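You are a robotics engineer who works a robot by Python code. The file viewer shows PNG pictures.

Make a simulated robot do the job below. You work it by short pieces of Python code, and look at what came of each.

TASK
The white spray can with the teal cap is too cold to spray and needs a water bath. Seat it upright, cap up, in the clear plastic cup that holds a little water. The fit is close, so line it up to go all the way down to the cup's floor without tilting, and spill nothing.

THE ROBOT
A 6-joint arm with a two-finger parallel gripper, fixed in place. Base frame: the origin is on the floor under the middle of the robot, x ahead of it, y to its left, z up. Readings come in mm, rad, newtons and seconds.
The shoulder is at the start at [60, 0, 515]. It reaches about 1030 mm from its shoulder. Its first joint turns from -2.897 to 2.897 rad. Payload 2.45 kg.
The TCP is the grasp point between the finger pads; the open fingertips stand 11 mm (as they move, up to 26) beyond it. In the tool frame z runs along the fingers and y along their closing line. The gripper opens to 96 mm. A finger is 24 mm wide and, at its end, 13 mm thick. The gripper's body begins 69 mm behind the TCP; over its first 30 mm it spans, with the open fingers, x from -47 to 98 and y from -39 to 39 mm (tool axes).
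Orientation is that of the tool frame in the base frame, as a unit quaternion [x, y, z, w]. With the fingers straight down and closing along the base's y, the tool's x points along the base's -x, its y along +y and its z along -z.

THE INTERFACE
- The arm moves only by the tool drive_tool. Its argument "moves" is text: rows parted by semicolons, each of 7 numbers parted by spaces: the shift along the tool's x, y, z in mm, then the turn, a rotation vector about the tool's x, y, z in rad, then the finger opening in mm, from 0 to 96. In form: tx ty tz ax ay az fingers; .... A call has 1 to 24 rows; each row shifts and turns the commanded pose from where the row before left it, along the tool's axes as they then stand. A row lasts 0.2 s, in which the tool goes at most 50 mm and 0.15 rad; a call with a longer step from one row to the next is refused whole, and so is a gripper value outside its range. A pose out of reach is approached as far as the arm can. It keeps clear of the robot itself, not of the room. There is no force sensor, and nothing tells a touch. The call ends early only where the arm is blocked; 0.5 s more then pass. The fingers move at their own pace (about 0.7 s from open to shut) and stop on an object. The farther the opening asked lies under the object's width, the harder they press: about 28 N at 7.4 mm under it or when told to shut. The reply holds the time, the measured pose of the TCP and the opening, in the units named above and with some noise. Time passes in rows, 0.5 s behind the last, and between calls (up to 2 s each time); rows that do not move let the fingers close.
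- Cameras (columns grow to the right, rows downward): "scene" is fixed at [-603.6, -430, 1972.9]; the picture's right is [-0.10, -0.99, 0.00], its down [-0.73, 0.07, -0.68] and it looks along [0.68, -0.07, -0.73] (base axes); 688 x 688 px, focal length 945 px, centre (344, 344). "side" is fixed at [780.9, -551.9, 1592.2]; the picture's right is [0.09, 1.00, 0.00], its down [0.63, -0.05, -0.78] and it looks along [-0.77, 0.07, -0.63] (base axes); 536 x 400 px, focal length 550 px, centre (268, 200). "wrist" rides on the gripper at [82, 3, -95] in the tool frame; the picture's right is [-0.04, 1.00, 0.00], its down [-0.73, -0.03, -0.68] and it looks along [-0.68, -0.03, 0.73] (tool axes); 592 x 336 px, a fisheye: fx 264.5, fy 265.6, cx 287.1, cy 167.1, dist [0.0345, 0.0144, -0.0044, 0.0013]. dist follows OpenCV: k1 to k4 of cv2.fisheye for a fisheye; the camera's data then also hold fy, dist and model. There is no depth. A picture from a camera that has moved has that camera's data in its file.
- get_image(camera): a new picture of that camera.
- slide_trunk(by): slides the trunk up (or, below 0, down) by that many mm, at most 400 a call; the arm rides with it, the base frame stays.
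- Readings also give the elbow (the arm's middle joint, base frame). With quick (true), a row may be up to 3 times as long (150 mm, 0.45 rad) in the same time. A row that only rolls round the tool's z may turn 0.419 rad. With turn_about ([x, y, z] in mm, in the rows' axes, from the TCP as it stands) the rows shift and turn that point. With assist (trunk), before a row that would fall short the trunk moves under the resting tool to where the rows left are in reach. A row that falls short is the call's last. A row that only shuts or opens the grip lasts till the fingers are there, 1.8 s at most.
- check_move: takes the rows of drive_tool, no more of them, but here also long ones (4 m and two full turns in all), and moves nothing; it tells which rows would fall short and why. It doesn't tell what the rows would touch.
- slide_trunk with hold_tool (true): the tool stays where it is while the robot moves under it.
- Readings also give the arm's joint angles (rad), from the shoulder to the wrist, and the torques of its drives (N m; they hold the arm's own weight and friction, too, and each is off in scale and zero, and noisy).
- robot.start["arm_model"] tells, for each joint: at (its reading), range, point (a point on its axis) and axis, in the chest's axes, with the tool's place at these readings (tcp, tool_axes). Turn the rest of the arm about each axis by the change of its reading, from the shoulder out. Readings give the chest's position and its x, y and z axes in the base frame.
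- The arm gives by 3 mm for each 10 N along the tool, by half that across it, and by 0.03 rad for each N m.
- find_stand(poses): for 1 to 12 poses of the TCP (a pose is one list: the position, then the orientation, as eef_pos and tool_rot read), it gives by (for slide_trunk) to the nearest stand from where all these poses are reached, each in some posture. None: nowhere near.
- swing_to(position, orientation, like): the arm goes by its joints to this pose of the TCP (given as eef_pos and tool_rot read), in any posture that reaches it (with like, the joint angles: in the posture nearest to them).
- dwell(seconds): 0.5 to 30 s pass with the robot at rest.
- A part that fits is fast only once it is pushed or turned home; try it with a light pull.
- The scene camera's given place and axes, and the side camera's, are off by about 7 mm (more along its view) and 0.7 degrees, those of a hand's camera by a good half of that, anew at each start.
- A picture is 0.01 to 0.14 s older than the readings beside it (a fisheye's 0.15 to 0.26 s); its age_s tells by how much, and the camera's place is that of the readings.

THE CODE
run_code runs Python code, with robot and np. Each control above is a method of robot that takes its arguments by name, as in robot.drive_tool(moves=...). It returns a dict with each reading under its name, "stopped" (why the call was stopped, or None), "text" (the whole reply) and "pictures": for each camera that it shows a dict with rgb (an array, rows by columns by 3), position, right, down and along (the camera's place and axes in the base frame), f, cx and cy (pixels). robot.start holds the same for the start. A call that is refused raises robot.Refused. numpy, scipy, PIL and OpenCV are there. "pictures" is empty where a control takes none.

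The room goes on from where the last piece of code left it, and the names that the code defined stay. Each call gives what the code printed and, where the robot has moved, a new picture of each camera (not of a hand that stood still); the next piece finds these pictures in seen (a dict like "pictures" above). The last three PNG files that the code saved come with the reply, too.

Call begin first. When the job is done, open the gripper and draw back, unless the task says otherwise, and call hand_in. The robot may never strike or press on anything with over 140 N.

Request:
begin()

```text
The code runs in /workdir/runs/start0.
t: 0.0
eef_pos: [260.8, -231.6, 847.7]
tool_rot: [0.0, 1.0, 0.0, 0.0]
gripper_width: 95.8
joint angles: [0.857, -0.223, 0.0, 1.527, 0.0, 1.838, -0.857]
joint torques: [-0.46, -5.87, 0.36, -10.32, -0.05, 0.05, -0.01]
elbow: [26.4, 41.9, 929.2]
trunk travel left (down, up): [-50.0, 100.0]
chest position: [-0.4, -0.5, 514.6]
chest axes: [[1.0, 0.0, 0.0], [0.0, 1.0, 0.0], [0.0, 0.0, 1.0]]
at 0 s; pictures: scene, wrist, side
```

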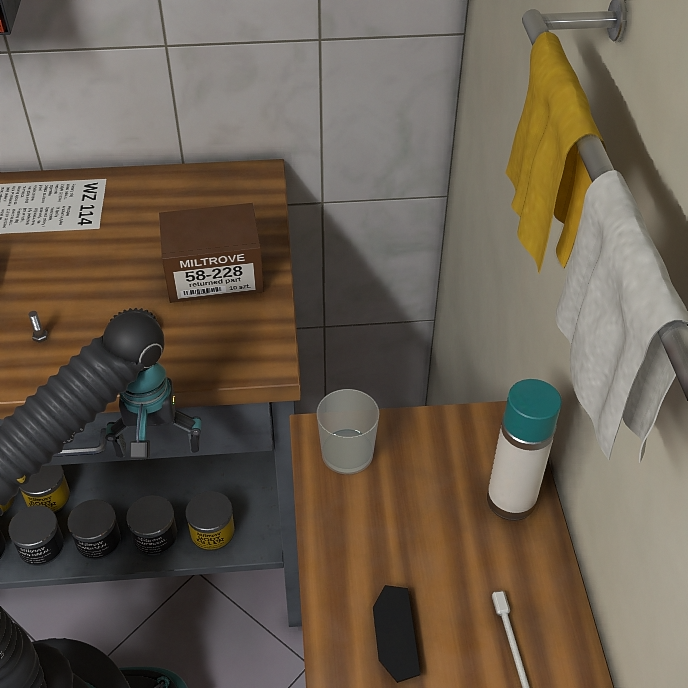

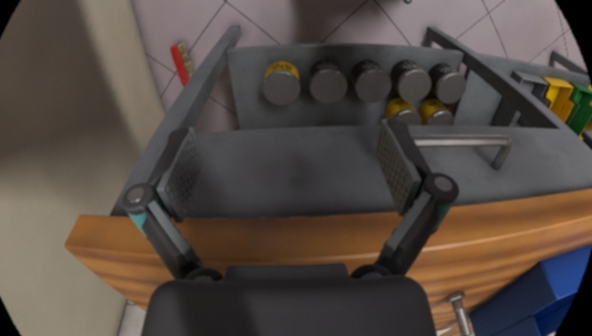

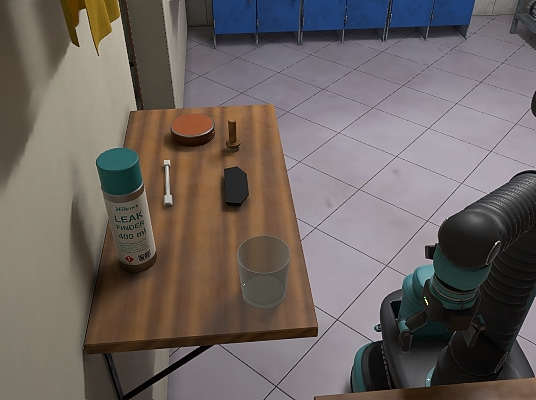

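```python
import pprint
s=robot.start
for k,v in s.items():
    if k=='pictures':
        for c,p in v.items():
            print(c,{a:(b if a!='rgb' else b.shape) for a,b in p.items()})
    else: print(k,v)
from PIL import Image
def crop(pic,box,sc,name):
    im=Image.fromarray(pic['rgb']).crop(box)
    im=im.resize((int(im.width*sc),int(im.height*sc)),Image.BICUBIC)
    im.save(name)
crop(s['pictures']['scene'],(290,360,590,540),4,'a.png')
crop(s['pictures']['side'],(70,130,330,360),4,'b.png')
```

```text
stopped None
text t: 0.0
eef_pos: [260.8, -231.6, 847.7]
tool_rot: [0.0, 1.0, 0.0, 0.0]
gripper_width: 95.8
joint angles: [0.857, -0.223, 0.0, 1.527, 0.0, 1.838, -0.857]
joint torques: [-0.46, -5.87, 0.36, -10.32, -0.05, 0.05, -0.01]
elbow: [26.4, 41.9, 929.2]
trunk travel left (down, up): [-50.0, 100.0]
chest position: [-0.4, -0.5, 514.6]
chest axes: [[1.0, 0.0, 0.0], [0.0, 1.0, 0.0], [0.0, 0.0, 1.0]]
t 0.0
eef_pos [260.8, -231.6, 847.7]
tool_rot [0.0, 1.0, 0.0, 0.0]
gripper_width 95.8
joint angles [0.857, -0.223, 0.0, 1.527, 0.0, 1.838, -0.857]
joint torques [-0.46, -5.87, 0.36, -10.32, -0.05, 0.05, -0.01]
elbow [26.4, 41.9, 929.2]
trunk travel left (down, up) [-50.0, 100.0]
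chest position [-0.4, -0.5, 514.6]
chest axes [[1.0, 0.0, 0.0], [0.0, 1.0, 0.0], [0.0, 0.0, 1.0]]
scene {'position': array([-603.6, -430. , 1972.9]), 'right': array([-0.102 , -0.9948,  0.    ]), 'down': array([-0.7255,  0.0744, -0.6842]), 'along': array([ 0.6806, -0.0698, -0.7293]), 'f': 945.1, 'cx': 344.0, 'cy': 344.0, 'age_s': 0.035, 'rgb': (688, 688, 3)}
wrist {'position': array([ 177.8, -227.3,  944.4]), 'right': array([3.850e-02, 9.993e-01, 7.000e-04]), 'down': array([ 0.7345, -0.0287,  0.678 ]), 'along': array([ 0.6776, -0.0256, -0.735 ]), 'f': 264.5, 'cx': 287.1, 'cy': 167.1, 'fy': 265.6, 'dist': array([ 0.0345,  0.0144, -0.0044,  0.0013]), 'model': 'fisheye', 'age_s': 0.242, 'rgb': (336, 592, 3)}
side {'position': array([ 780.9, -551.9, 1592.2]), 'right': array([0.0867, 0.9962, 0.    ]), 'down': array([ 0.6276, -0.0546, -0.7766]), 'along': array([-0.7737,  0.0674, -0.63  ]), 'f': 549.5, 'cx': 268.0, 'cy': 200.0, 'age_s': 0.054, 'rgb': (400, 536, 3)}
arm_model {'at': [0.85678, -0.22323, 0.0, 1.52751, 0.0, 1.83731, -0.85661], 'range': [[-2.86234, 2.86234], [-1.46608, 2.05949], [0.0, 0.0], [0.03491, 2.56563], [-2.86234, 2.86234], [-2.00713, 2.00713], [-3.00197, 3.00197]], 'point': [[60.0, 0.0, -174.9], [60.0, 0.0, 0.1], [41.9, 20.9, 121.8], [25.3, 40.1, 414.6], [96.0, -41.5, 485.6], [260.9, -231.9, 554.4], [260.9, -231.9, 484.4]], 'axis': [[0.0, 0.0, -1.0], [0.7558, 0.6548, 0.0], [0.0, 0.0, 0.0], [0.7558, 0.6548, 0.0], [0.6317, -0.7291, 0.2634], [0.7558, 0.6548, 0.0], [-0.0001, 0.0, -1.0]], 'slides': [False, False, False, False, False, False, False], 'tcp': [260.9, -231.9, 332.8], 'tool_axes': [[-1.0, 0.0002, 0.0001], [0.0002, 1.0, 0.0], [-0.0001, 0.0, -1.0]]}
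at 0 s; pictures: a.png, b.png
```

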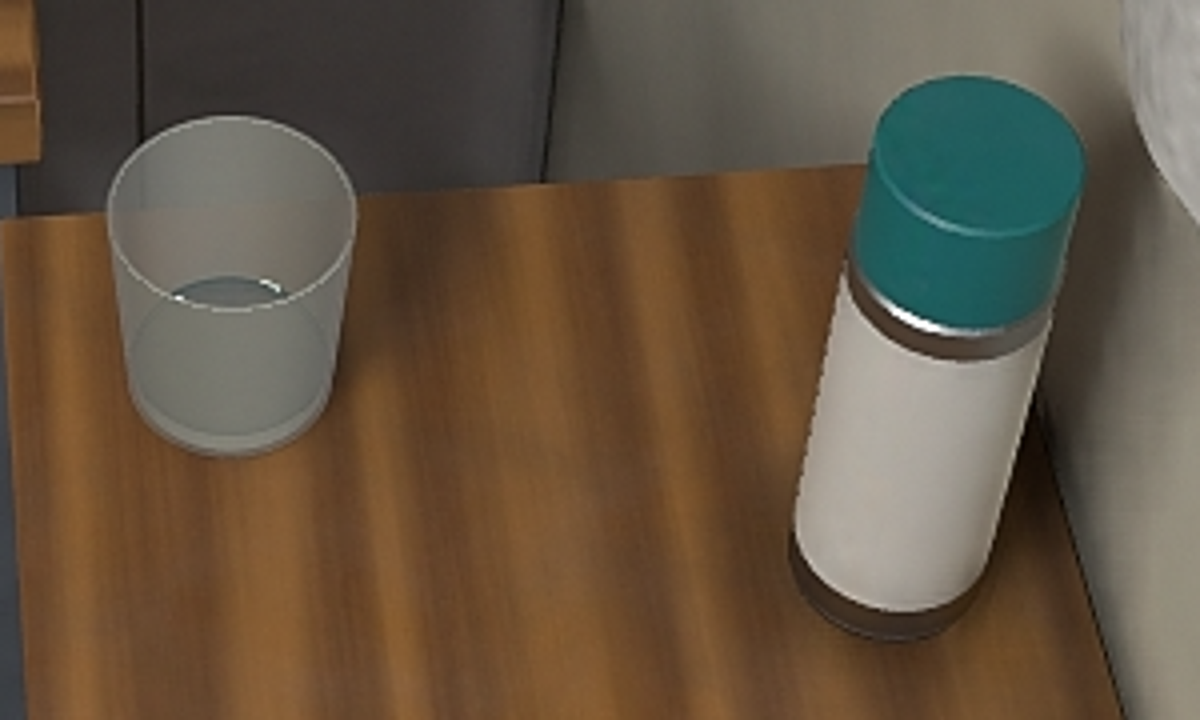

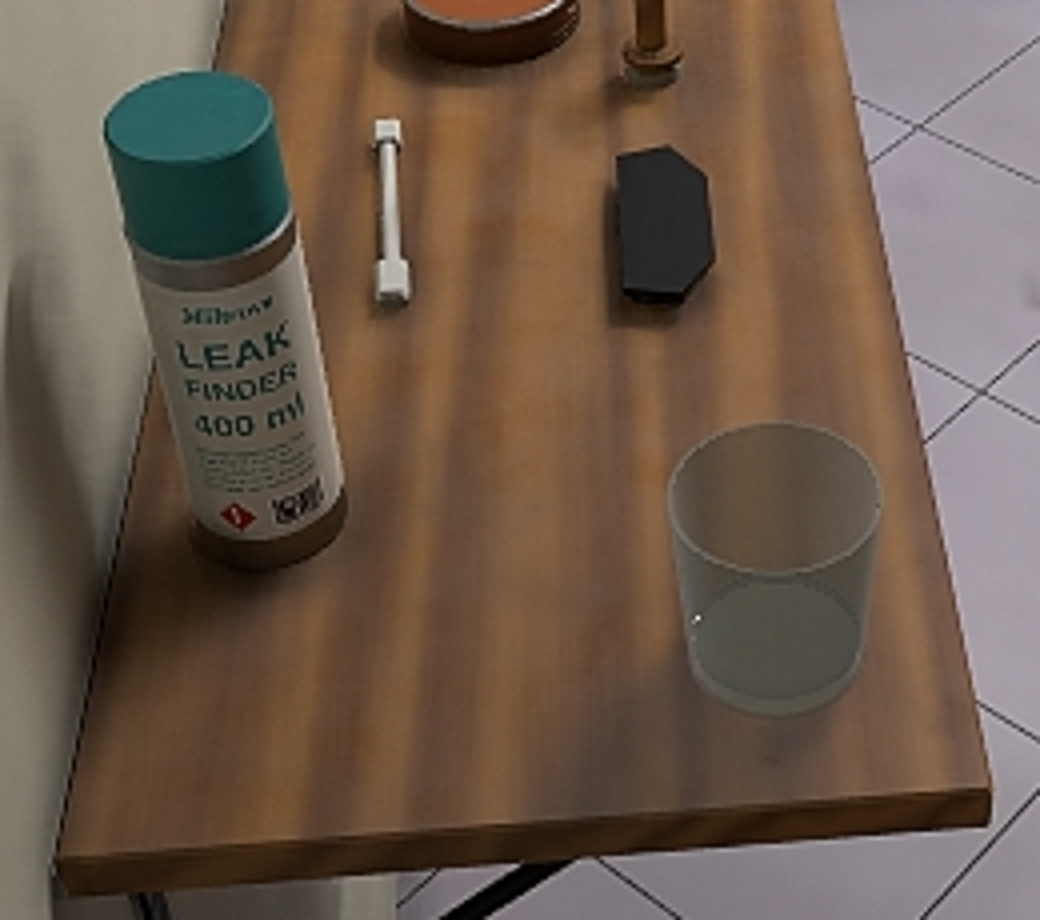

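```python
import cv2
from scipy.spatial.transform import Rotation as Rot
from scipy.optimize import least_squares
def ray(p,u,v):
    if p.get('model')=='fisheye':
        K=np.array([[p['f'],0,p['cx']],[0,p['fy'],p['cy']],[0,0,1.]])
        x=(u-p['cx'])/p['f']; y=(v-p['cy'])/p['fy']
        td=np.hypot(x,y); k=p['dist']; t=td
        for i in range(20):
            t=td/(1+k[0]*t**2+k[1]*t**4+k[2]*t**6+k[3]*t**8)
        d=np.array([np.sin(t)*x/max(td,1e-9),np.sin(t)*y/max(td,1e-9),np.cos(t)])
    else:
        d=np.array([(u-p['cx'])/p['f'],(v-p['cy'])/p['f'],1])
    d=d[0]*np.array(p['right'])+d[1]*np.array(p['down'])+d[2]*np.array(p['along'])
    return np.array(p['position'],float),d/np.linalg.norm(d)
def proj(p,X):
    X=np.atleast_2d(X)-np.array(p['position'])
    x=X@np.array(p['right']);y=X@np.array(p['down']);z=X@np.array(p['along'])
    if p.get('model')=='fisheye':
        r=np.hypot(x,y);t=np.arctan2(r,z);k=p['dist']
        td=t*(1+k[0]*t**2+k[1]*t**4+k[2]*t**6+k[3]*t**8)
        return np.c_[p['cx']+p['f']*td*x/r,p['cy']+p['fy']*td*y/r]
    return np.c_[p['cx']+p['f']*x/z,p['cy']+p['f']*y/z]
def tri(*obs):
    A=np.zeros((3,3));b=np.zeros(3);rs=[ray(*o) for o in obs]
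    for o,d in rs:
        M=np.eye(3)-np.outer(d,d);A+=M;b+=M@o
    X=np.linalg.solve(A,b)
    return X.round(1),[round(float(np.linalg.norm(np.cross(X-o,d))),1) for o,d in rs]
def onz(p,u,v,z):
    o,d=ray(p,u,v);return (o+d*(z-o[2])/d[2]).round(1)
S=s['pictures']['scene'];D=s['pictures']['side']
a=lambda u,v:(S,290+u/4,360+v/4); b=lambda u,v:(D,70+u/4,130+v/4)
print('cap top',tri(a(979,154),b(189,116)))
print('rim',tri(a(233,213),b(775,497)))
print('cup bottom',tri(a(230,372),b(776,645)))
print('can bottom',tri(a(888,555),b(268,510)))
print('shelf corner',tri((S,291,415),(D,317.5,327)))
print('shelf corner wall',tri((S,541,399),(D,84,344)))
print('black',tri((S,397,632),(D,236,184)))
```

```text
cap top (array([  81.7, -722.1, 1119.6]), [3.3, 3.3])
rim (array([ 181.2, -511.2,  997.8]), [5.0, 5.0])
cup bottom (array([ 179.8, -510.7,  912. ]), [4.6, 4.6])
can bottom (array([  82.2, -723.1,  911. ]), [2.7, 2.7])
shelf corner (array([ 257.5, -435.8,  910.2]), [5.7, 5.7])
shelf corner wall (array([ 250.9, -796.2,  904.2]), [12.1, 12.1])
black (array([ -96.1, -542.4,  924.2]), [2.6, 2.6])
at 0 s; pictures: none, as the robot has not moved
```

```python
def ony(p,u,v,y):
    o,d=ray(p,u,v);return (o+d*(y-o[1])/d[1]).round(1)
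print('wall edge', onz(S,612,687,910), onz(S,551,463,910), onz(D,84,344,910), onz(D,131,111,910))
print('front edge', onz(S,291,415,910), onz(S,305,687,910), onz(D,317.5,327,910), onz(D,274,104,910))
print('rail mount',ony(S,617,20,-800))
for y in (-700,-730,-760):
    print(y,'yellow',ony(S,540,270,y),ony(D,97,54,y),'white',ony(S,610,460,y),ony(S,642,460,y),'rail',ony(S,532,20,y),ony(S,680,340,y))
print('bench corner',tri((S,299,385),(D,315,397)))
AM=s['arm_model']
def fk(q,chest=np.array([0,0,514.6]),allp=False):
    R=np.eye(3);t=np.zeros(3);pts=[]
    for i in range(7):
        ax=np.array(AM['axis'][i]);p=np.array(AM['point'][i])
        pts.append(R@p+t+chest)
        if np.linalg.norm(ax)<.1: continue
        Ri=Rot.from_rotvec(ax/np.linalg.norm(ax)*(q[i]-AM['at'][i])).as_matrix()
        t=t+R@(p-Ri@p);R=R@Ri
    P=R@np.array(AM['tcp'])+t+chest;M=R@np.array(AM['tool_axes']).T
    return (P,M,pts) if allp else (P,M)
def ik(P,M,q0,chest=np.array([0,0,514.6])):
    def f(x):
        q=np.insert(x,2,0);p,m=fk(q,chest)
        return np.r_[(p-P)/300,Rot.from_matrix(m@M.T).as_rotvec()]
    r=least_squares(f,np.delete(q0,2));return np.insert(r.x,2,0),r.cost
def side(a,pitch=0):
    a=np.radians(a);p=np.radians(pitch)
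    z=np.array([np.sin(a)*np.cos(p),-np.cos(a)*np.cos(p),-np.sin(p)])
    x=np.array([np.sin(a)*np.sin(p),-np.cos(a)*np.sin(p),np.cos(p)])
    return np.c_[x,np.cross(z,x),z]
for a_ in (15,25,35):
  for P in ([20,-590,1040],[82,-722,1040],[120,-560,1150],[180,-511,1150],[180,-511,1040],[130,-400,1040]):
    q,c=ik(np.array(P,float),side(a_),np.array([1.5,0,0,1,-.7,.5,-2.3]))
    print(a_,P,q.round(2),round(c,6))
```

```text
wall edge [-181.3 -783.2  910. ] [ 135.3 -792.8  910. ] [ 258.5 -781.5  910. ] [-432.7 -784.8  910. ]
front edge [ 256.6 -441.5  910. ] [-145.3 -431.9  910. ] [ 257.7 -430.1  910. ] [-436.9 -430.7  910. ]
rail mount [ 266.5 -800.  1494.5]
-700 yellow [  82.3 -700.  1325.8] [ 152.8 -700.  1317.1] white [-157.5 -700.  1328.3] [-200.1 -700.  1386.3] rail [ 233.5 -700.  1517.3] [-191.1 -700.  1510.1]
-730 yellow [ 158.6 -730.  1253.9] [  25.5 -730.  1261.4] white [-107.9 -730.  1256.7] [-155.3 -730.  1321.1] rail [ 326.5 -730.  1466.7] [-145.3 -730.  1458.7]
-760 yellow [ 234.8 -760.  1182. ] [-101.7 -760.  1205.7] white [ -58.4 -760.  1185.1] [-110.5 -760.  1256. ] rail [ 419.5 -760.  1416. ] [ -99.5 -760.  1407.3]
bench corner (array([ 349.2, -452. ,  868.4]), [6.1, 6.1])
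15 [20, -590, 1040] [ 1.82 -0.05  0.    1.45  1.27  0.54 -4.36] 0.0
15 [82, -722, 1040] [ 1.64  0.26  0.    1.06 -2.2  -0.41 -0.9 ] 0.0
15 [120, -560, 1150] [ 1.56 -0.03  0.    1.1   0.5   0.55 -3.58] 0.0
15 [180, -511, 1150] [ 1.36 -0.13  0.    1.21  0.11  0.5  -3.24] 0.0
15 [180, -511, 1040] [ 1.36 -0.25  0.    1.63 -2.87 -0.2  -0.27] 0.0
15 [130, -400, 1040] [ 1.5  -0.52  0.    1.81  0.62  0.34 -3.73] 0.0
25 [20, -590, 1040] [ 1.9   0.    0.    1.38 -1.76 -0.78 -1.31] 0.0
25 [82, -722, 1040] [ 1.71  0.32  0.    0.98 -1.97 -0.63 -1.09] 0.0
25 [120, -560, 1150] [ 1.66  0.01  0.    1.06  0.88  0.71 -3.89] 0.0
25 [180, -511, 1150] [ 1.49 -0.11  0.    1.19  0.66  0.6  -3.71] 0.0
25 [180, -511, 1040] [ 1.49 -0.24  0.    1.62 -2.04 -0.4  -1.06] 0.0
25 [130, -400, 1040] [ 1.69 -0.49  0.    1.79  1.17  0.61 -4.24] 0.0
35 [20, -590, 1040] [ 1.96  0.08  0.    1.3  -1.69 -1.01 -1.34] 0.0
35 [82, -722, 1040] [ 1.76  0.4   0.    0.86 -1.86 -0.85 -1.14] 0.0
35 [120, -560, 1150] [ 1.75  0.07  0.    0.99  1.12  0.91 -4.04] 0.0
35 [180, -511, 1150] [ 1.59 -0.07  0.    1.15  1.    0.78 -3.97] 0.0
35 [180, -511, 1040] [ 1.59 -0.19  0.    1.58  1.33  0.65 -4.41] 0.0
35 [130, -400, 1040] [ 1.83 -0.43  0.    1.76  1.37  0.89 -4.4 ] 0.0
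at 0 s; pictures: none, as the robot has not moved
```

```python
last=dict(s)
def pose(r=None):
    r=r or last
    return np.array(r['eef_pos'],float),Rot.from_quat(r['tool_rot']).as_matrix()
CP,CM=pose()   # commanded
def rows_to(P0,M0,P,M,g,step=30,astep=0.1):
    rv=Rot.from_matrix(M0.T@M).as_rotvec()
    n=max(1,int(np.ceil(max(np.linalg.norm(P-P0)/step,np.linalg.norm(rv)/astep))))
    rows=[];Mi=M0
    for i in range(n):
        t=Mi.T@((P-P0)/n);rows.append(np.r_[t,rv/n,g]);Mi=Mi@Rot.from_rotvec(rv/n).as_matrix()
    return rows
fmt=lambda rows:'; '.join(' '.join('%.5f'%x for x in r) for r in rows)
def show(r):
    print({k:r.get(k) for k in ('t','eef_pos','tool_rot','gripper_width','joint angles','joint torques','chest position','stopped')})
def go(P,M=None,g=96,step=30,astep=0.1,quiet=False):
    global CP,CM,last
    P=np.array(P,float);M=CM if M is None else M
    rows=rows_to(CP,CM,P,M,g,step,astep)
    for i in range(0,len(rows),24):
        last=robot.drive_tool(moves=fmt(rows[i:i+24]))
        if last['stopped']:
            print('STOPPED',last['text']);CP,CM=pose();return last
    CP,CM=P,M
    p,m=pose()
    if not quiet: show(last);print(' err',(p-P).round(1),Rot.from_matrix(m@M.T).as_rotvec().round(4))
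    return last
go([240,-232,1100])
q0=np.array(last['joint angles']);ch=np.array(last['chest position'])
Pv=np.array([110,-400,1160.])
q1,c=ik(Pv,side(25),np.array([1.7,-.4,0,1.4,.8,.7,2.4]),ch);print(q1.round(2),c)
for t in np.linspace(0,1,11):
    p,m,pts=fk(q0+(q1-q0)*t,ch,True);print(p.round(),m[:,2].round(2),pts[3].round(),pts[5].round())
```

```text
{'t': 1.0, 'eef_pos': [254.1, -232.2, 911.5], 'tool_rot': [0.001, 1.0, -0.002, 0.002], 'gripper_width': 95.8, 'joint angles': [0.871, -0.161, 0.0, 1.286, 0.0, 2.012, -0.871], 'joint torques': [-0.49, -6.44, 0.31, -9.09, -0.07, -0.02, -0.02], 'chest position': [-0.4, -0.5, 514.6], 'stopped': None}
 err [  14.1   -0.2 -188.5] [-0.004 -0.004 -0.002]
[ 1.79 -0.34  0.    1.34  0.96  0.83  2.38] 6.65217614282605e-30
[ 255. -232.  912.] [ 0. -0. -1.] [ 42.  20. 932.] [ 254. -232. 1133.]
[ 260. -253.  918.] [ 0.15 -0.06 -0.99] [ 40.  28. 931.] [ 227. -240. 1137.]
[ 263. -274.  930.] [ 0.29 -0.13 -0.95] [ 39.  36. 930.] [ 199. -246. 1140.]
[ 262. -297.  946.] [ 0.41 -0.22 -0.89] [ 39.  44. 930.] [ 172. -249. 1143.]
[ 258. -319.  968.] [ 0.51 -0.32 -0.8 ] [ 41.  53. 929.] [ 146. -249. 1146.]
[ 248. -341.  994.] [ 0.58 -0.43 -0.7 ] [ 44.  61. 928.] [ 120. -246. 1149.]
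[ 232. -361. 1024.] [ 0.61 -0.54 -0.57] [ 49.  69. 927.] [  96. -241. 1151.]
[ 210. -378. 1057.] [ 0.62 -0.65 -0.44] [ 55.  77. 925.] [  74. -233. 1154.]
[ 182. -391. 1091.] [ 0.58 -0.76 -0.29] [ 62.  85. 924.] [  53. -224. 1156.]
[ 148. -399. 1126.] [ 0.52 -0.84 -0.15] [ 71.  91. 922.] [  33. -212. 1158.]
[ 110. -400. 1160.] [ 0.42 -0.91 -0.  ] [ 81.  97. 921.] [  16. -199. 1160.]
at 1 s; pictures: scene, wrist, side
```

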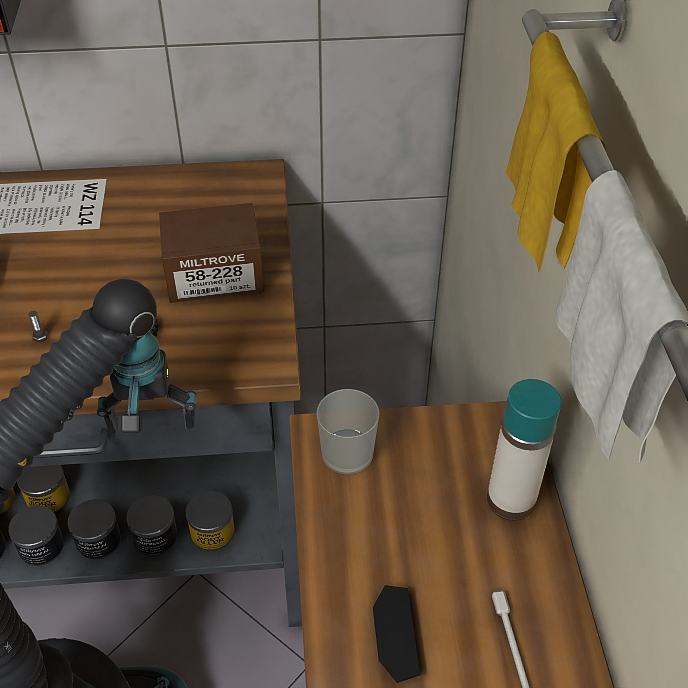

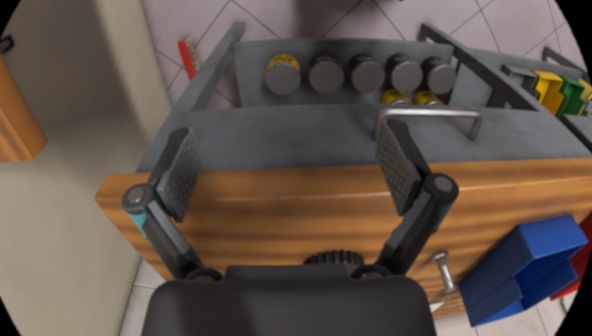

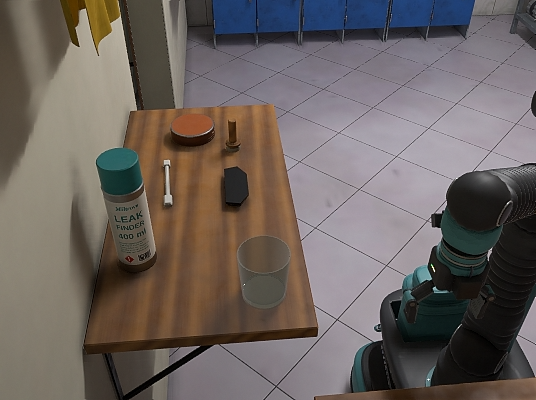

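```python
CP,CM=pose()
qa=q0.copy();qa[1]=-0.45;qa[3]=1.45;qa[5]=1.1
Pa,Ma=fk(qa,ch);print(Pa.round(),Ma.round(2))
print(robot.check_move(moves=fmt(rows_to(CP,CM,Pa,Ma,96)))['text'])
for t in np.linspace(0,1,6):
    p,m,pts=fk(qa+(q1-qa)*t,ch,True);print(p.round(),m[:,2].round(2),pts[3].round(),pts[5].round())
```

```text
[ 284. -267. 1036.] [[-0.79  0.24  0.56]
 [-0.24  0.71 -0.66]
 [-0.56 -0.66 -0.5 ]]
would fall short: row 9, 10, 11 (row 9: the arm would meet the robot's body; short by 10.0 mm and 0.087 rad; the last pose is in reach with the trunk moved by -50.0 mm; with assist the robot looks for a place from which the rows are in reach)
[ 284. -267. 1036.] [ 0.56 -0.66 -0.5 ] [-34. 110. 907.] [ 160. -120. 1148.]
[ 270. -296. 1052.] [ 0.58 -0.68 -0.45] [ -8. 118. 910.] [ 142. -145. 1151.]
[ 246. -327. 1073.] [ 0.58 -0.73 -0.36] [ 18. 119. 913.] [ 117. -166. 1153.]
[ 212. -357. 1099.] [ 0.56 -0.79 -0.25] [ 42. 116. 916.] [  87. -183. 1156.]
[ 167. -382. 1129.] [ 0.51 -0.85 -0.13] [ 63. 108. 918.] [  53. -194. 1158.]
[ 110. -400. 1160.] [ 0.42 -0.91 -0.  ] [ 81.  97. 921.] [  16. -199. 1160.]
at 1 s; pictures: scene, wrist, side
```

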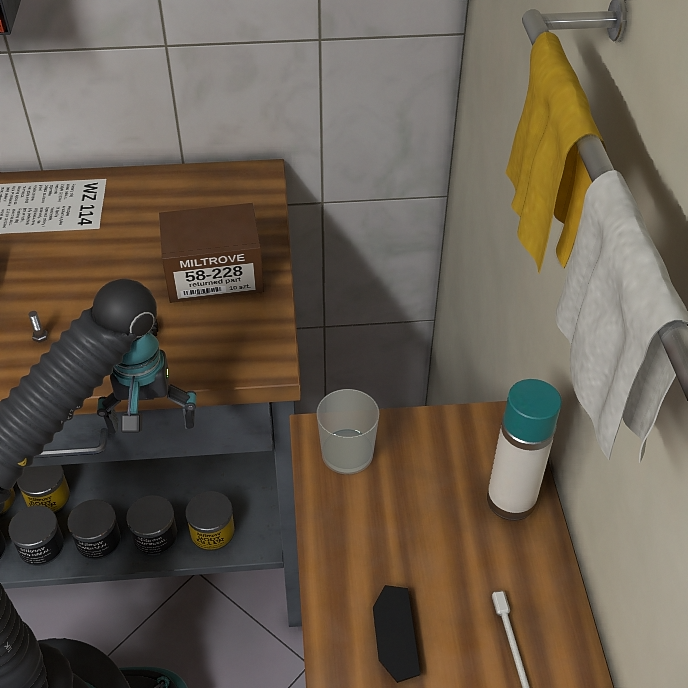

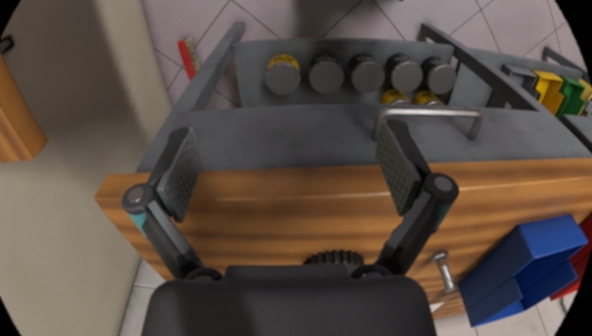

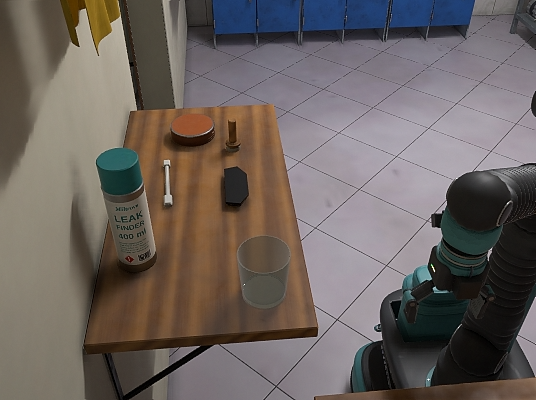

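```python
qa=q0.copy();qa[1]=-0.22;qa[3]=1.1;qa[5]=1.3
Pa,Ma=fk(qa,ch);print(Pa.round(),Ma.round(2))
r=robot.check_move(moves=fmt(rows_to(CP,CM,Pa,Ma,96)));print(r['text'])
Pv=np.array([120,-450,1180.])
q1,c=ik(Pv,side(25),np.array([1.7,-.4,0,1.4,.8,.7,2.4]),ch);print(q1.round(2),c)
for t in np.linspace(0,1,6):
    p,m,pts=fk(qa+(q1-qa)*t,ch,True);print(p.round(),m[:,2].round(2),pts[3].round(),pts[5].round())
if 'short' not in r['text'] or 'no row' in r['text'].lower():
    go(Pa,Ma)
```

```text
[ 317. -307. 1078.] [[-0.82  0.21  0.53]
 [-0.21  0.75 -0.63]
 [-0.53 -0.63 -0.57]]
every row is in reach
[ 1.7  -0.2   0.    1.17  0.85  0.8   2.47] 3.634019367354602e-28
[ 317. -307. 1078.] [ 0.53 -0.63 -0.57] [ 26.  39. 929.] [ 200. -168. 1205.]
[ 301. -340. 1091.] [ 0.57 -0.66 -0.49] [ 34.  43. 930.] [ 174. -195. 1200.]
[ 273. -374. 1108.] [ 0.59 -0.71 -0.39] [ 42.  45. 930.] [ 143. -217. 1195.]
[ 234. -405. 1130.] [ 0.58 -0.77 -0.27] [ 50.  45. 930.] [ 107. -234. 1190.]
[ 183. -432. 1155.] [ 0.52 -0.84 -0.14] [ 58.  45. 930.] [  68. -245. 1185.]
[ 120. -450. 1180.] [ 0.42 -0.91 -0.  ] [ 65.  43. 930.] [  26. -249. 1180.]
{'t': 3.6, 'eef_pos': [318.0, -305.3, 1079.7], 'tool_rot': [-0.001, 0.886, -0.356, 0.297], 'gripper_width': 95.8, 'joint angles': [0.867, -0.22, 0.0, 1.1, -0.005, 1.299, -0.869], 'joint torques': [0.2, -5.18, 0.37, -8.7, 0.08, -1.31, -0.06], 'chest position': [-0.4, -0.5, 514.6], 'stopped': None}
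 err [0.5 1.6 1.6] [-0.0049  0.0018 -0.    ]
at 4 s; pictures: scene, wrist, side
```

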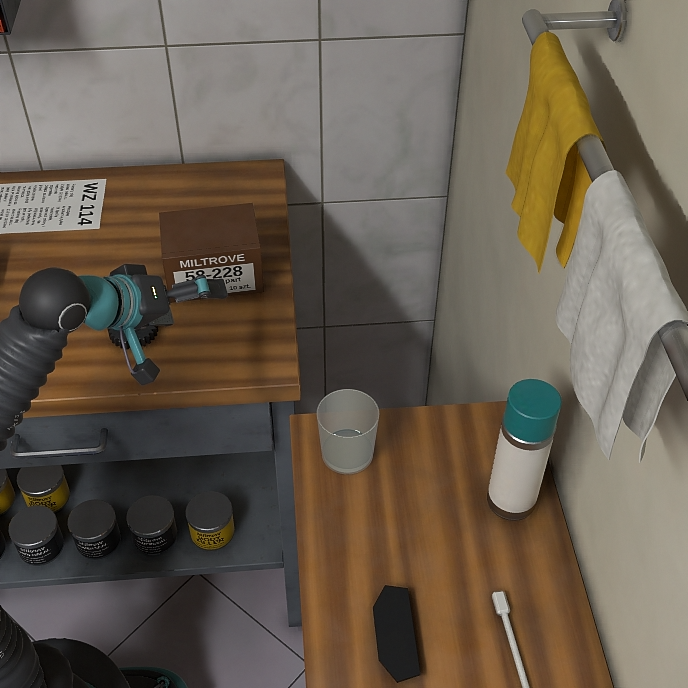

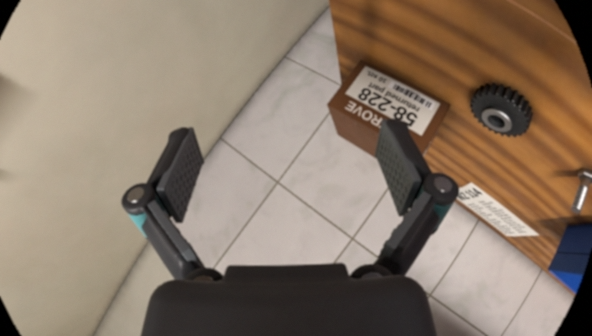

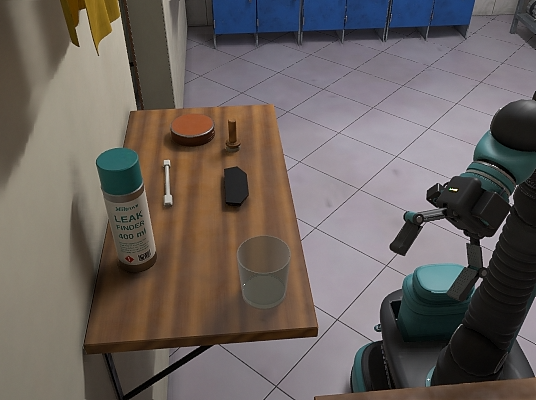

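```python
last=robot.swing_to(position=[float(x) for x in Pv],orientation=[float(x) for x in Rot.from_matrix(side(25)).as_quat()],like=[float(x) for x in q1])
show(last);CP,CM=Pv.copy(),side(25)
views=[]
def snap(tag,cams=('wrist','scene','side'),wait=0.5):
    global last
    if wait: last=robot.dwell(seconds=wait)
    d={'tag':tag}
    for c in cams:
        r=robot.get_image(camera=c);d[c]=r['pictures'][c];d['r_'+c]=r
    d['P'],d['M']=pose(d['r_'+cams[0]]) if 'eef_pos' in d['r_'+cams[0]] else pose()
    views.append(d);return d
v=snap('v0');print(v['P'],{k:x for k,x in v['wrist'].items() if k!='rgb'})
crop(v['wrist'],(0,0,592,336),2.5,'a.png')
```

```text
{'t': 8.6, 'eef_pos': [120.4, -449.8, 1180.0], 'tool_rot': [0.597, -0.381, 0.595, 0.379], 'gripper_width': 95.8, 'joint angles': [1.703, -0.199, 0.0, 1.171, 0.843, 0.803, 2.477], 'joint torques': [0.23, -5.85, 0.21, -9.47, 0.82, -1.13, 0.0], 'chest position': [-0.4, -0.5, 514.6], 'stopped': None}
[ 120.3 -449.9 1179.9] {'position': array([  75.7, -363.6, 1263.4]), 'right': array([-0.9064, -0.4205, -0.0395]), 'down': array([-0.2607,  0.6304, -0.7312]), 'along': array([ 0.3324, -0.6525, -0.681 ]), 'f': 264.5, 'cx': 287.1, 'cy': 167.1, 'fy': 265.6, 'dist': array([ 0.0345,  0.0144, -0.0044,  0.0013]), 'model': 'fisheye', 'age_s': 0.254}
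at 9 s; pictures: scene, wrist, side, a.png
```

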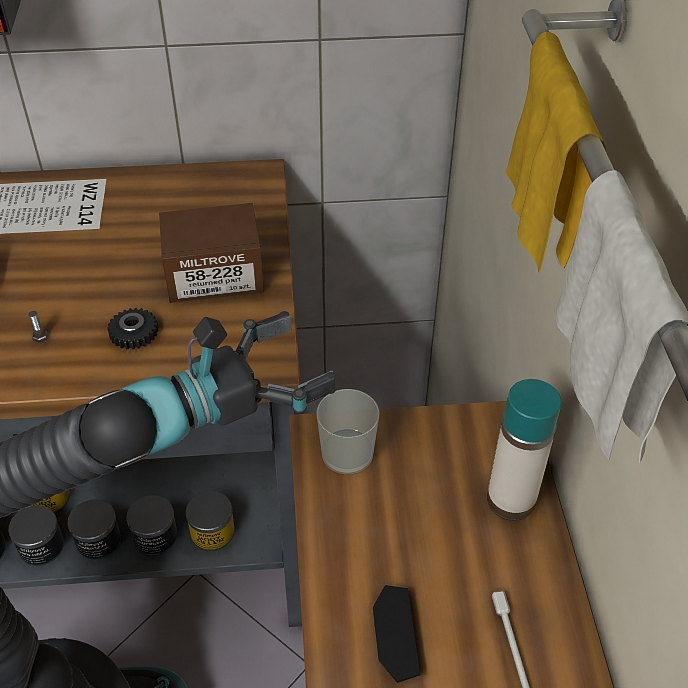

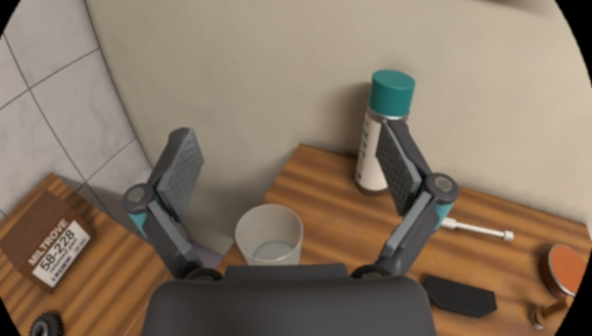

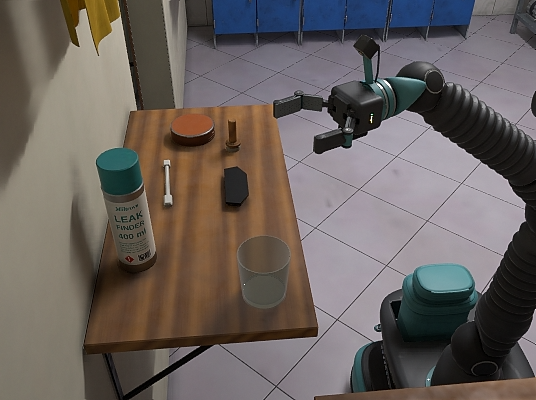

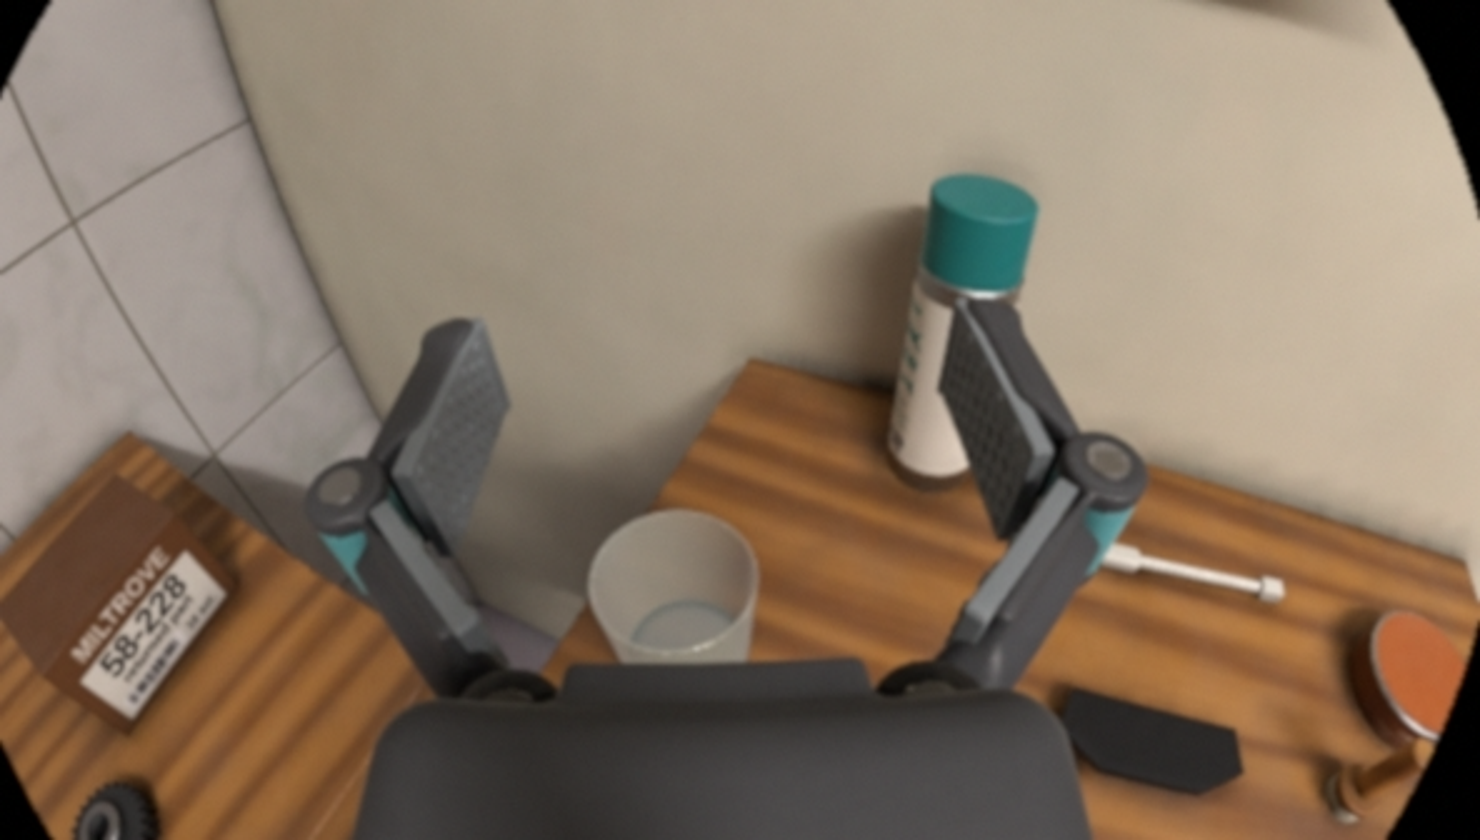

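```python
zdir=side(25)[:,2]
cup=np.array([180,-511,998.])
for tag,P,M in [('v1',[170,-490,1120],side(25,30)),('v2',[165,-480,1085],side(25,10)),('v3',[150,-490,1090],side(50,15))]:
    r=robot.check_move(moves=fmt(rows_to(CP,CM,np.array(P,float),M,96)));print(r['text'])
    if 'every row' not in r['text']: continue
    go(P,M);v=snap(tag)
ims=[cv2.resize(v['wrist']['rgb'],None,fx=1.5,fy=1.5,interpolation=cv2.INTER_CUBIC) for v in views[1:]]
Image.fromarray(np.vstack(ims)).save('a.png')
```

```text
every row is in reach
{'t': 10.8, 'eef_pos': [168.4, -490.0, 1117.9], 'tool_rot': [0.728, -0.467, 0.422, 0.271], 'gripper_width': 95.8, 'joint angles': [1.484, 0.089, 0.0, 0.682, 0.304, 1.356, 2.897], 'joint torques': [0.17, -11.25, 0.13, -8.2, 0.42, -1.23, -0.03], 'chest position': [-0.4, -0.5, 514.6], 'stopped': None}
 err [-1.6  0.  -2.1] [-0.0036 -0.0012 -0.0065]
every row is in reach
{'t': 12.4, 'eef_pos': [163.2, -480.1, 1085.4], 'tool_rot': [0.644, -0.411, 0.545, 0.346], 'gripper_width': 95.8, 'joint angles': [1.534, -0.22, 0.0, 1.374, 0.639, 0.707, 2.559], 'joint torques': [-0.66, -6.59, 0.18, -11.6, 0.49, -1.26, 0.05], 'chest position': [-0.4, -0.5, 514.6], 'stopped': None}
 err [-1.8 -0.1  0.4] [-0.0053 -0.005   0.0004]
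every row is in reach
{'t': 14.4, 'eef_pos': [150.1, -488.9, 1090.2], 'tool_rot': [0.746, -0.27, 0.572, 0.207], 'gripper_width': 95.8, 'joint angles': [1.778, 0.002, 0.0, 1.079, 1.093, 1.292, 2.197], 'joint torques': [-0.53, -11.02, 0.15, -9.53, 1.13, -0.99, 0.05], 'chest position': [-0.4, -0.5, 514.6], 'stopped': None}
 err [0.1 1.1 0.2] [0.0005 0.0005 0.0036]
at 15 s; pictures: scene, wrist, side, a.png
```

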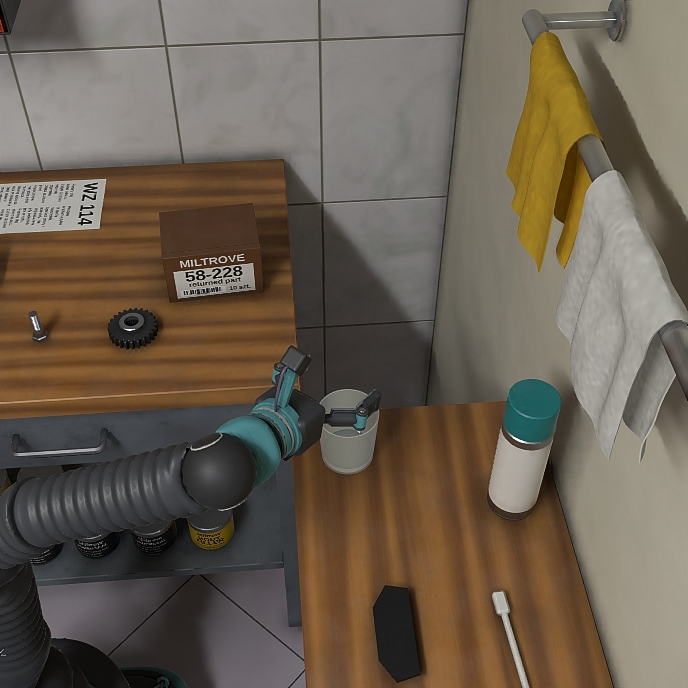

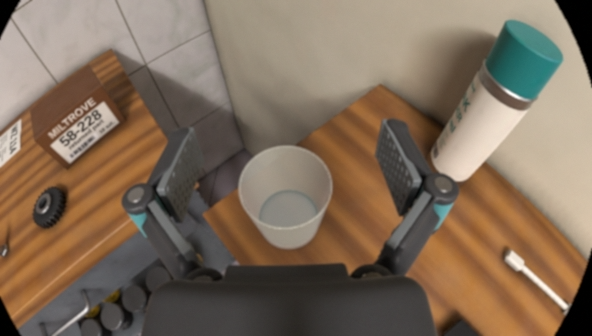

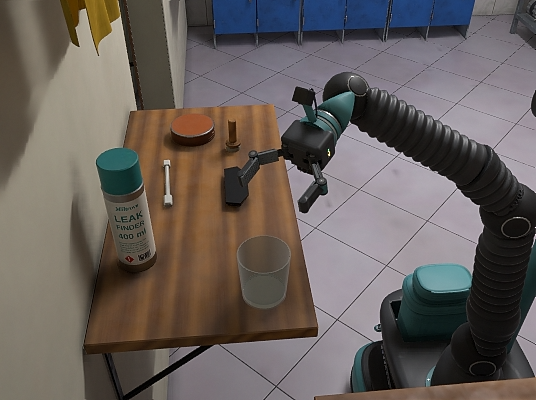

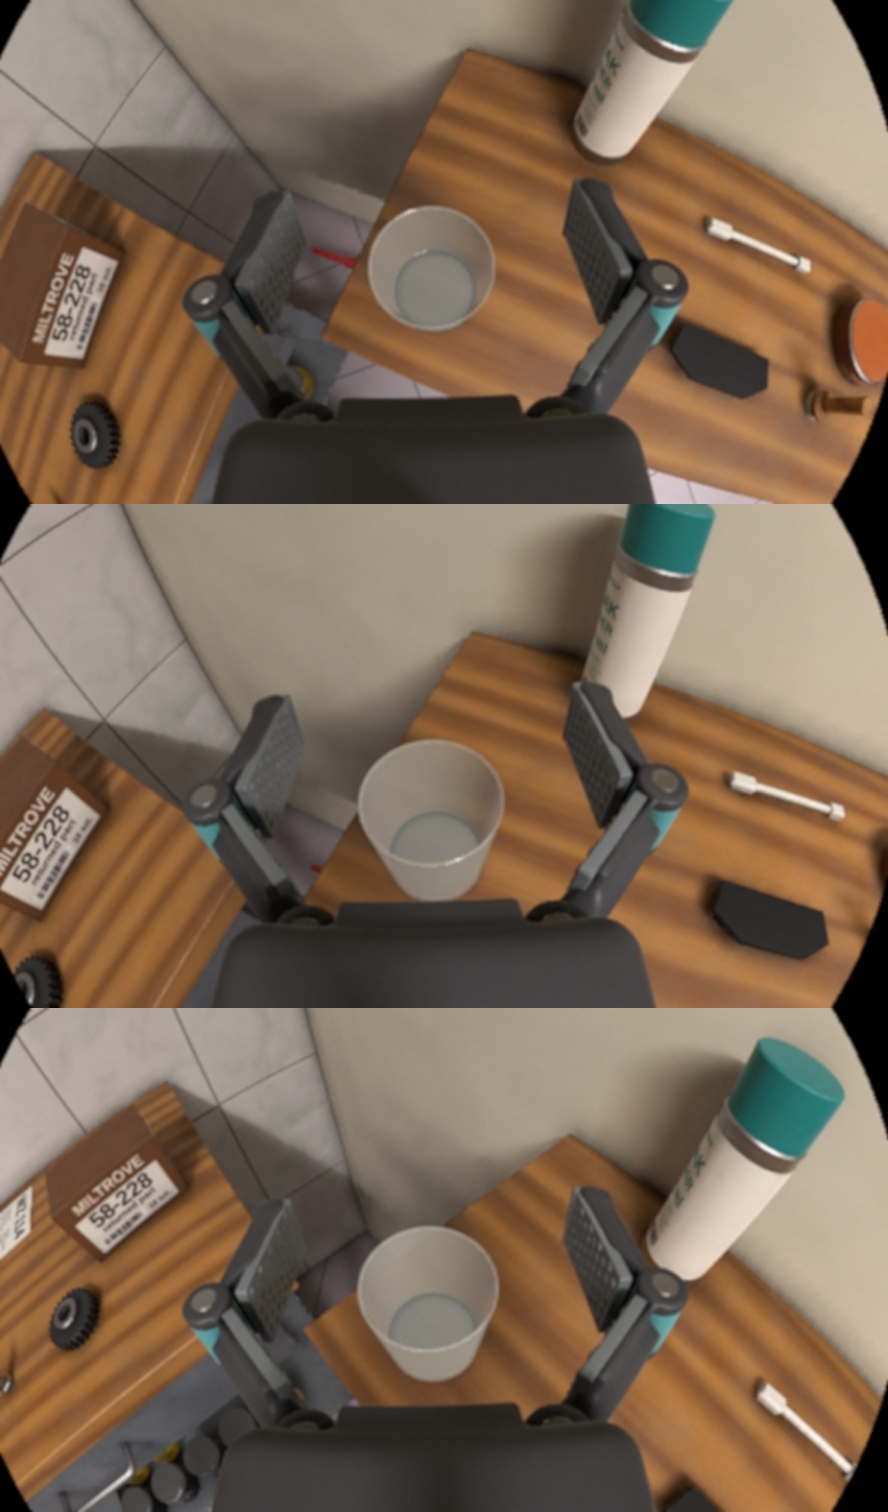

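```python
can=np.array([82,-722,1045.])
for tag,P,M in [('v4',[70,-500,1070],side(65,0)),('v5',[40,-600,1140],side(30,10)),('v6',can-zdir*130,side(25,0))]:
    r=robot.check_move(moves=fmt(rows_to(CP,CM,np.array(P,float),M,96)));print(r['text'])
    if 'every row' not in r['text']: continue
    go(P,M);v=snap(tag)
ims=[cv2.resize(v['wrist']['rgb'],None,fx=1.5,fy=1.5,interpolation=cv2.INTER_CUBIC) for v in views[4:]]
Image.fromarray(np.vstack(ims)).save('a.png')
```

```text
every row is in reach
{'t': 16.0, 'eef_pos': [68.6, -498.8, 1068.7], 'tool_rot': [0.69, -0.154, 0.69, 0.154], 'gripper_width': 95.8, 'joint angles': [2.012, 0.122, 0.0, 1.168, 1.573, 1.573, 1.854], 'joint torques': [-0.66, -14.25, 0.21, -10.36, 1.56, -0.35, -0.01], 'chest position': [-0.4, -0.6, 514.6], 'stopped': None}
 err [-1.4  1.2 -1.3] [-0.      0.     -0.0028]
every row is in reach
{'t': 18.4, 'eef_pos': [39.2, -600.7, 1140.3], 'tool_rot': [0.662, -0.382, 0.558, 0.322], 'gripper_width': 95.8, 'joint angles': [1.874, 0.305, 0.0, 0.567, 0.915, 1.157, 2.478], 'joint torques': [-0.02, -18.24, 0.33, -8.76, 1.01, -1.25, -0.02], 'chest position': [-0.4, -0.6, 514.6], 'stopped': None}
 err [-0.8 -0.7  0.3] [-0.0039 -0.0022  0.0005]
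every row is in reach
{'t': 20.3, 'eef_pos': [24.7, -605.7, 1044.1], 'tool_rot': [0.595, -0.382, 0.596, 0.381], 'gripper_width': 95.8, 'joint angles': [1.876, 0.037, 0.0, 1.339, 1.361, 0.757, 1.859], 'joint torques': [-0.51, -14.01, 0.13, -11.71, 1.1, -0.51, -0.02], 'chest position': [-0.4, -0.5, 514.6], 'stopped': None}
 err [-2.4 -1.5 -0.9] [ 0.0004 -0.002  -0.0051]
at 21 s; pictures: scene, wrist, side, a.png
```

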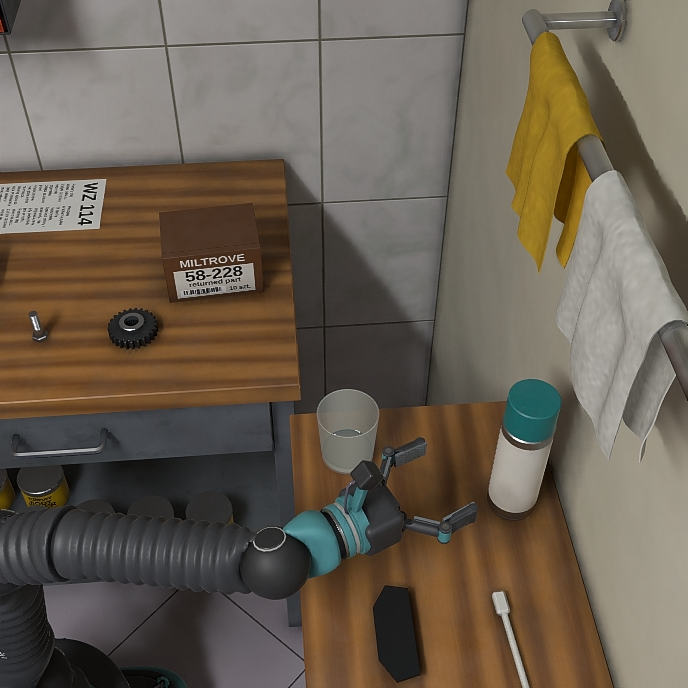

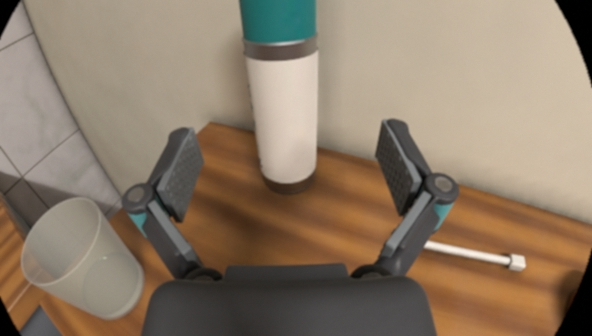

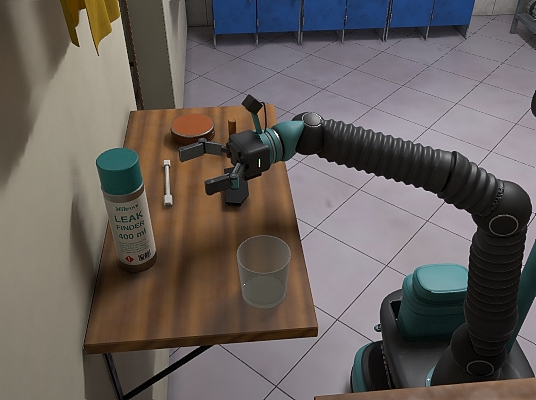

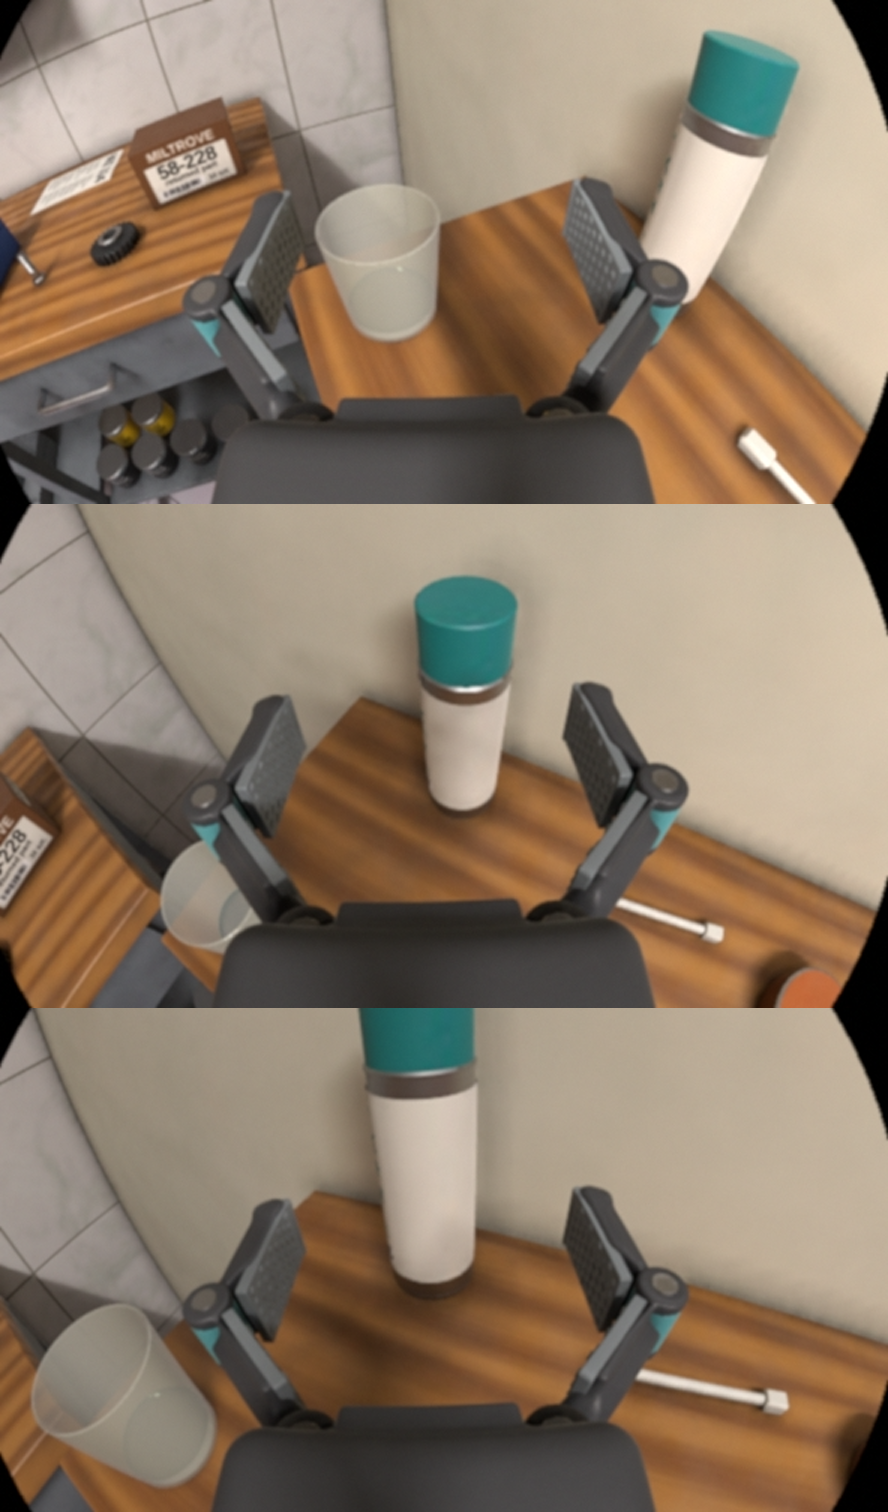

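```python
W=[v['wrist'] for v in views]
k=1.5
rim_obs=[(W[0],674/2.5,581/2.5),(W[1],431.5/k,268/k),(W[2],431/k,(803-504)/k),(W[3],428/k,(1288-1008)/k),(W[4],378/k,225/k),(W[6],94/k,(1371-1008)/k)]
print('rim',tri(*rim_obs))
print('cap',tri((W[0],984/2.5,199/2.5),(W[3],801/k,(1069-1008)/k),(W[5],466/k,(602-504)/k)))
print('corner wall',tri((W[0],752/2.5,359/2.5),(W[1],469/k,49/k),(W[2],472/k,(632-504)/k),(W[3],570/k,(1135-1008)/k),(W[5],361/k,(697-504)/k),(W[6],315/k,(1191-1008)/k)))
def circ(c,r,n=90,a0=0,a1=2*np.pi):
    t=np.linspace(a0,a1,n);return np.c_[c[0]+r*np.cos(t),c[1]+r*np.sin(t),np.full(n,c[2])]
def overlay(p,curves,box,sc):
    x0,y0,x1,y1=[int(x) for x in box]
    im=np.array(Image.fromarray(p['rgb']).crop((x0,y0,x1,y1)).resize((int((x1-x0)*sc),int((y1-y0)*sc)),Image.BICUBIC))
    for c in curves:
        uv=proj(p,c) if c.shape[1]==3 else c
        for u,v in uv:
            cv2.circle(im,(int(round((u-x0+OFF)*sc-.5)),int(round((v-y0+OFF)*sc-.5))),1,(255,0,0),-1)
    return im
OFF=0.5
cv=[circ([180,-511,998],41.3),circ([180,-511,910],35.5),circ([82,-722,1120],31),circ([82,-722,910],33),circ([82,-722,1060],33)]
ims=[overlay(p,cv,(0,0,592,336),1.4) for p in W[1:]]
Image.fromarray(np.vstack([np.hstack(ims[i:i+2]) for i in (0,2,4)])).save('a.png')
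```

```text
rim (array([ 182.5, -512.1,  986.3]), [1.9, 1.7, 1.6, 2.9, 2.3, 3.4])
cap (array([  87.5, -728.1, 1113. ]), [2.1, 2.6, 1.4])
corner wall (array([ 259.8, -791.5,  899.5]), [3.2, 2.4, 1.6, 4.7, 1.9, 1.1])
at 21 s; pictures: a.png
```

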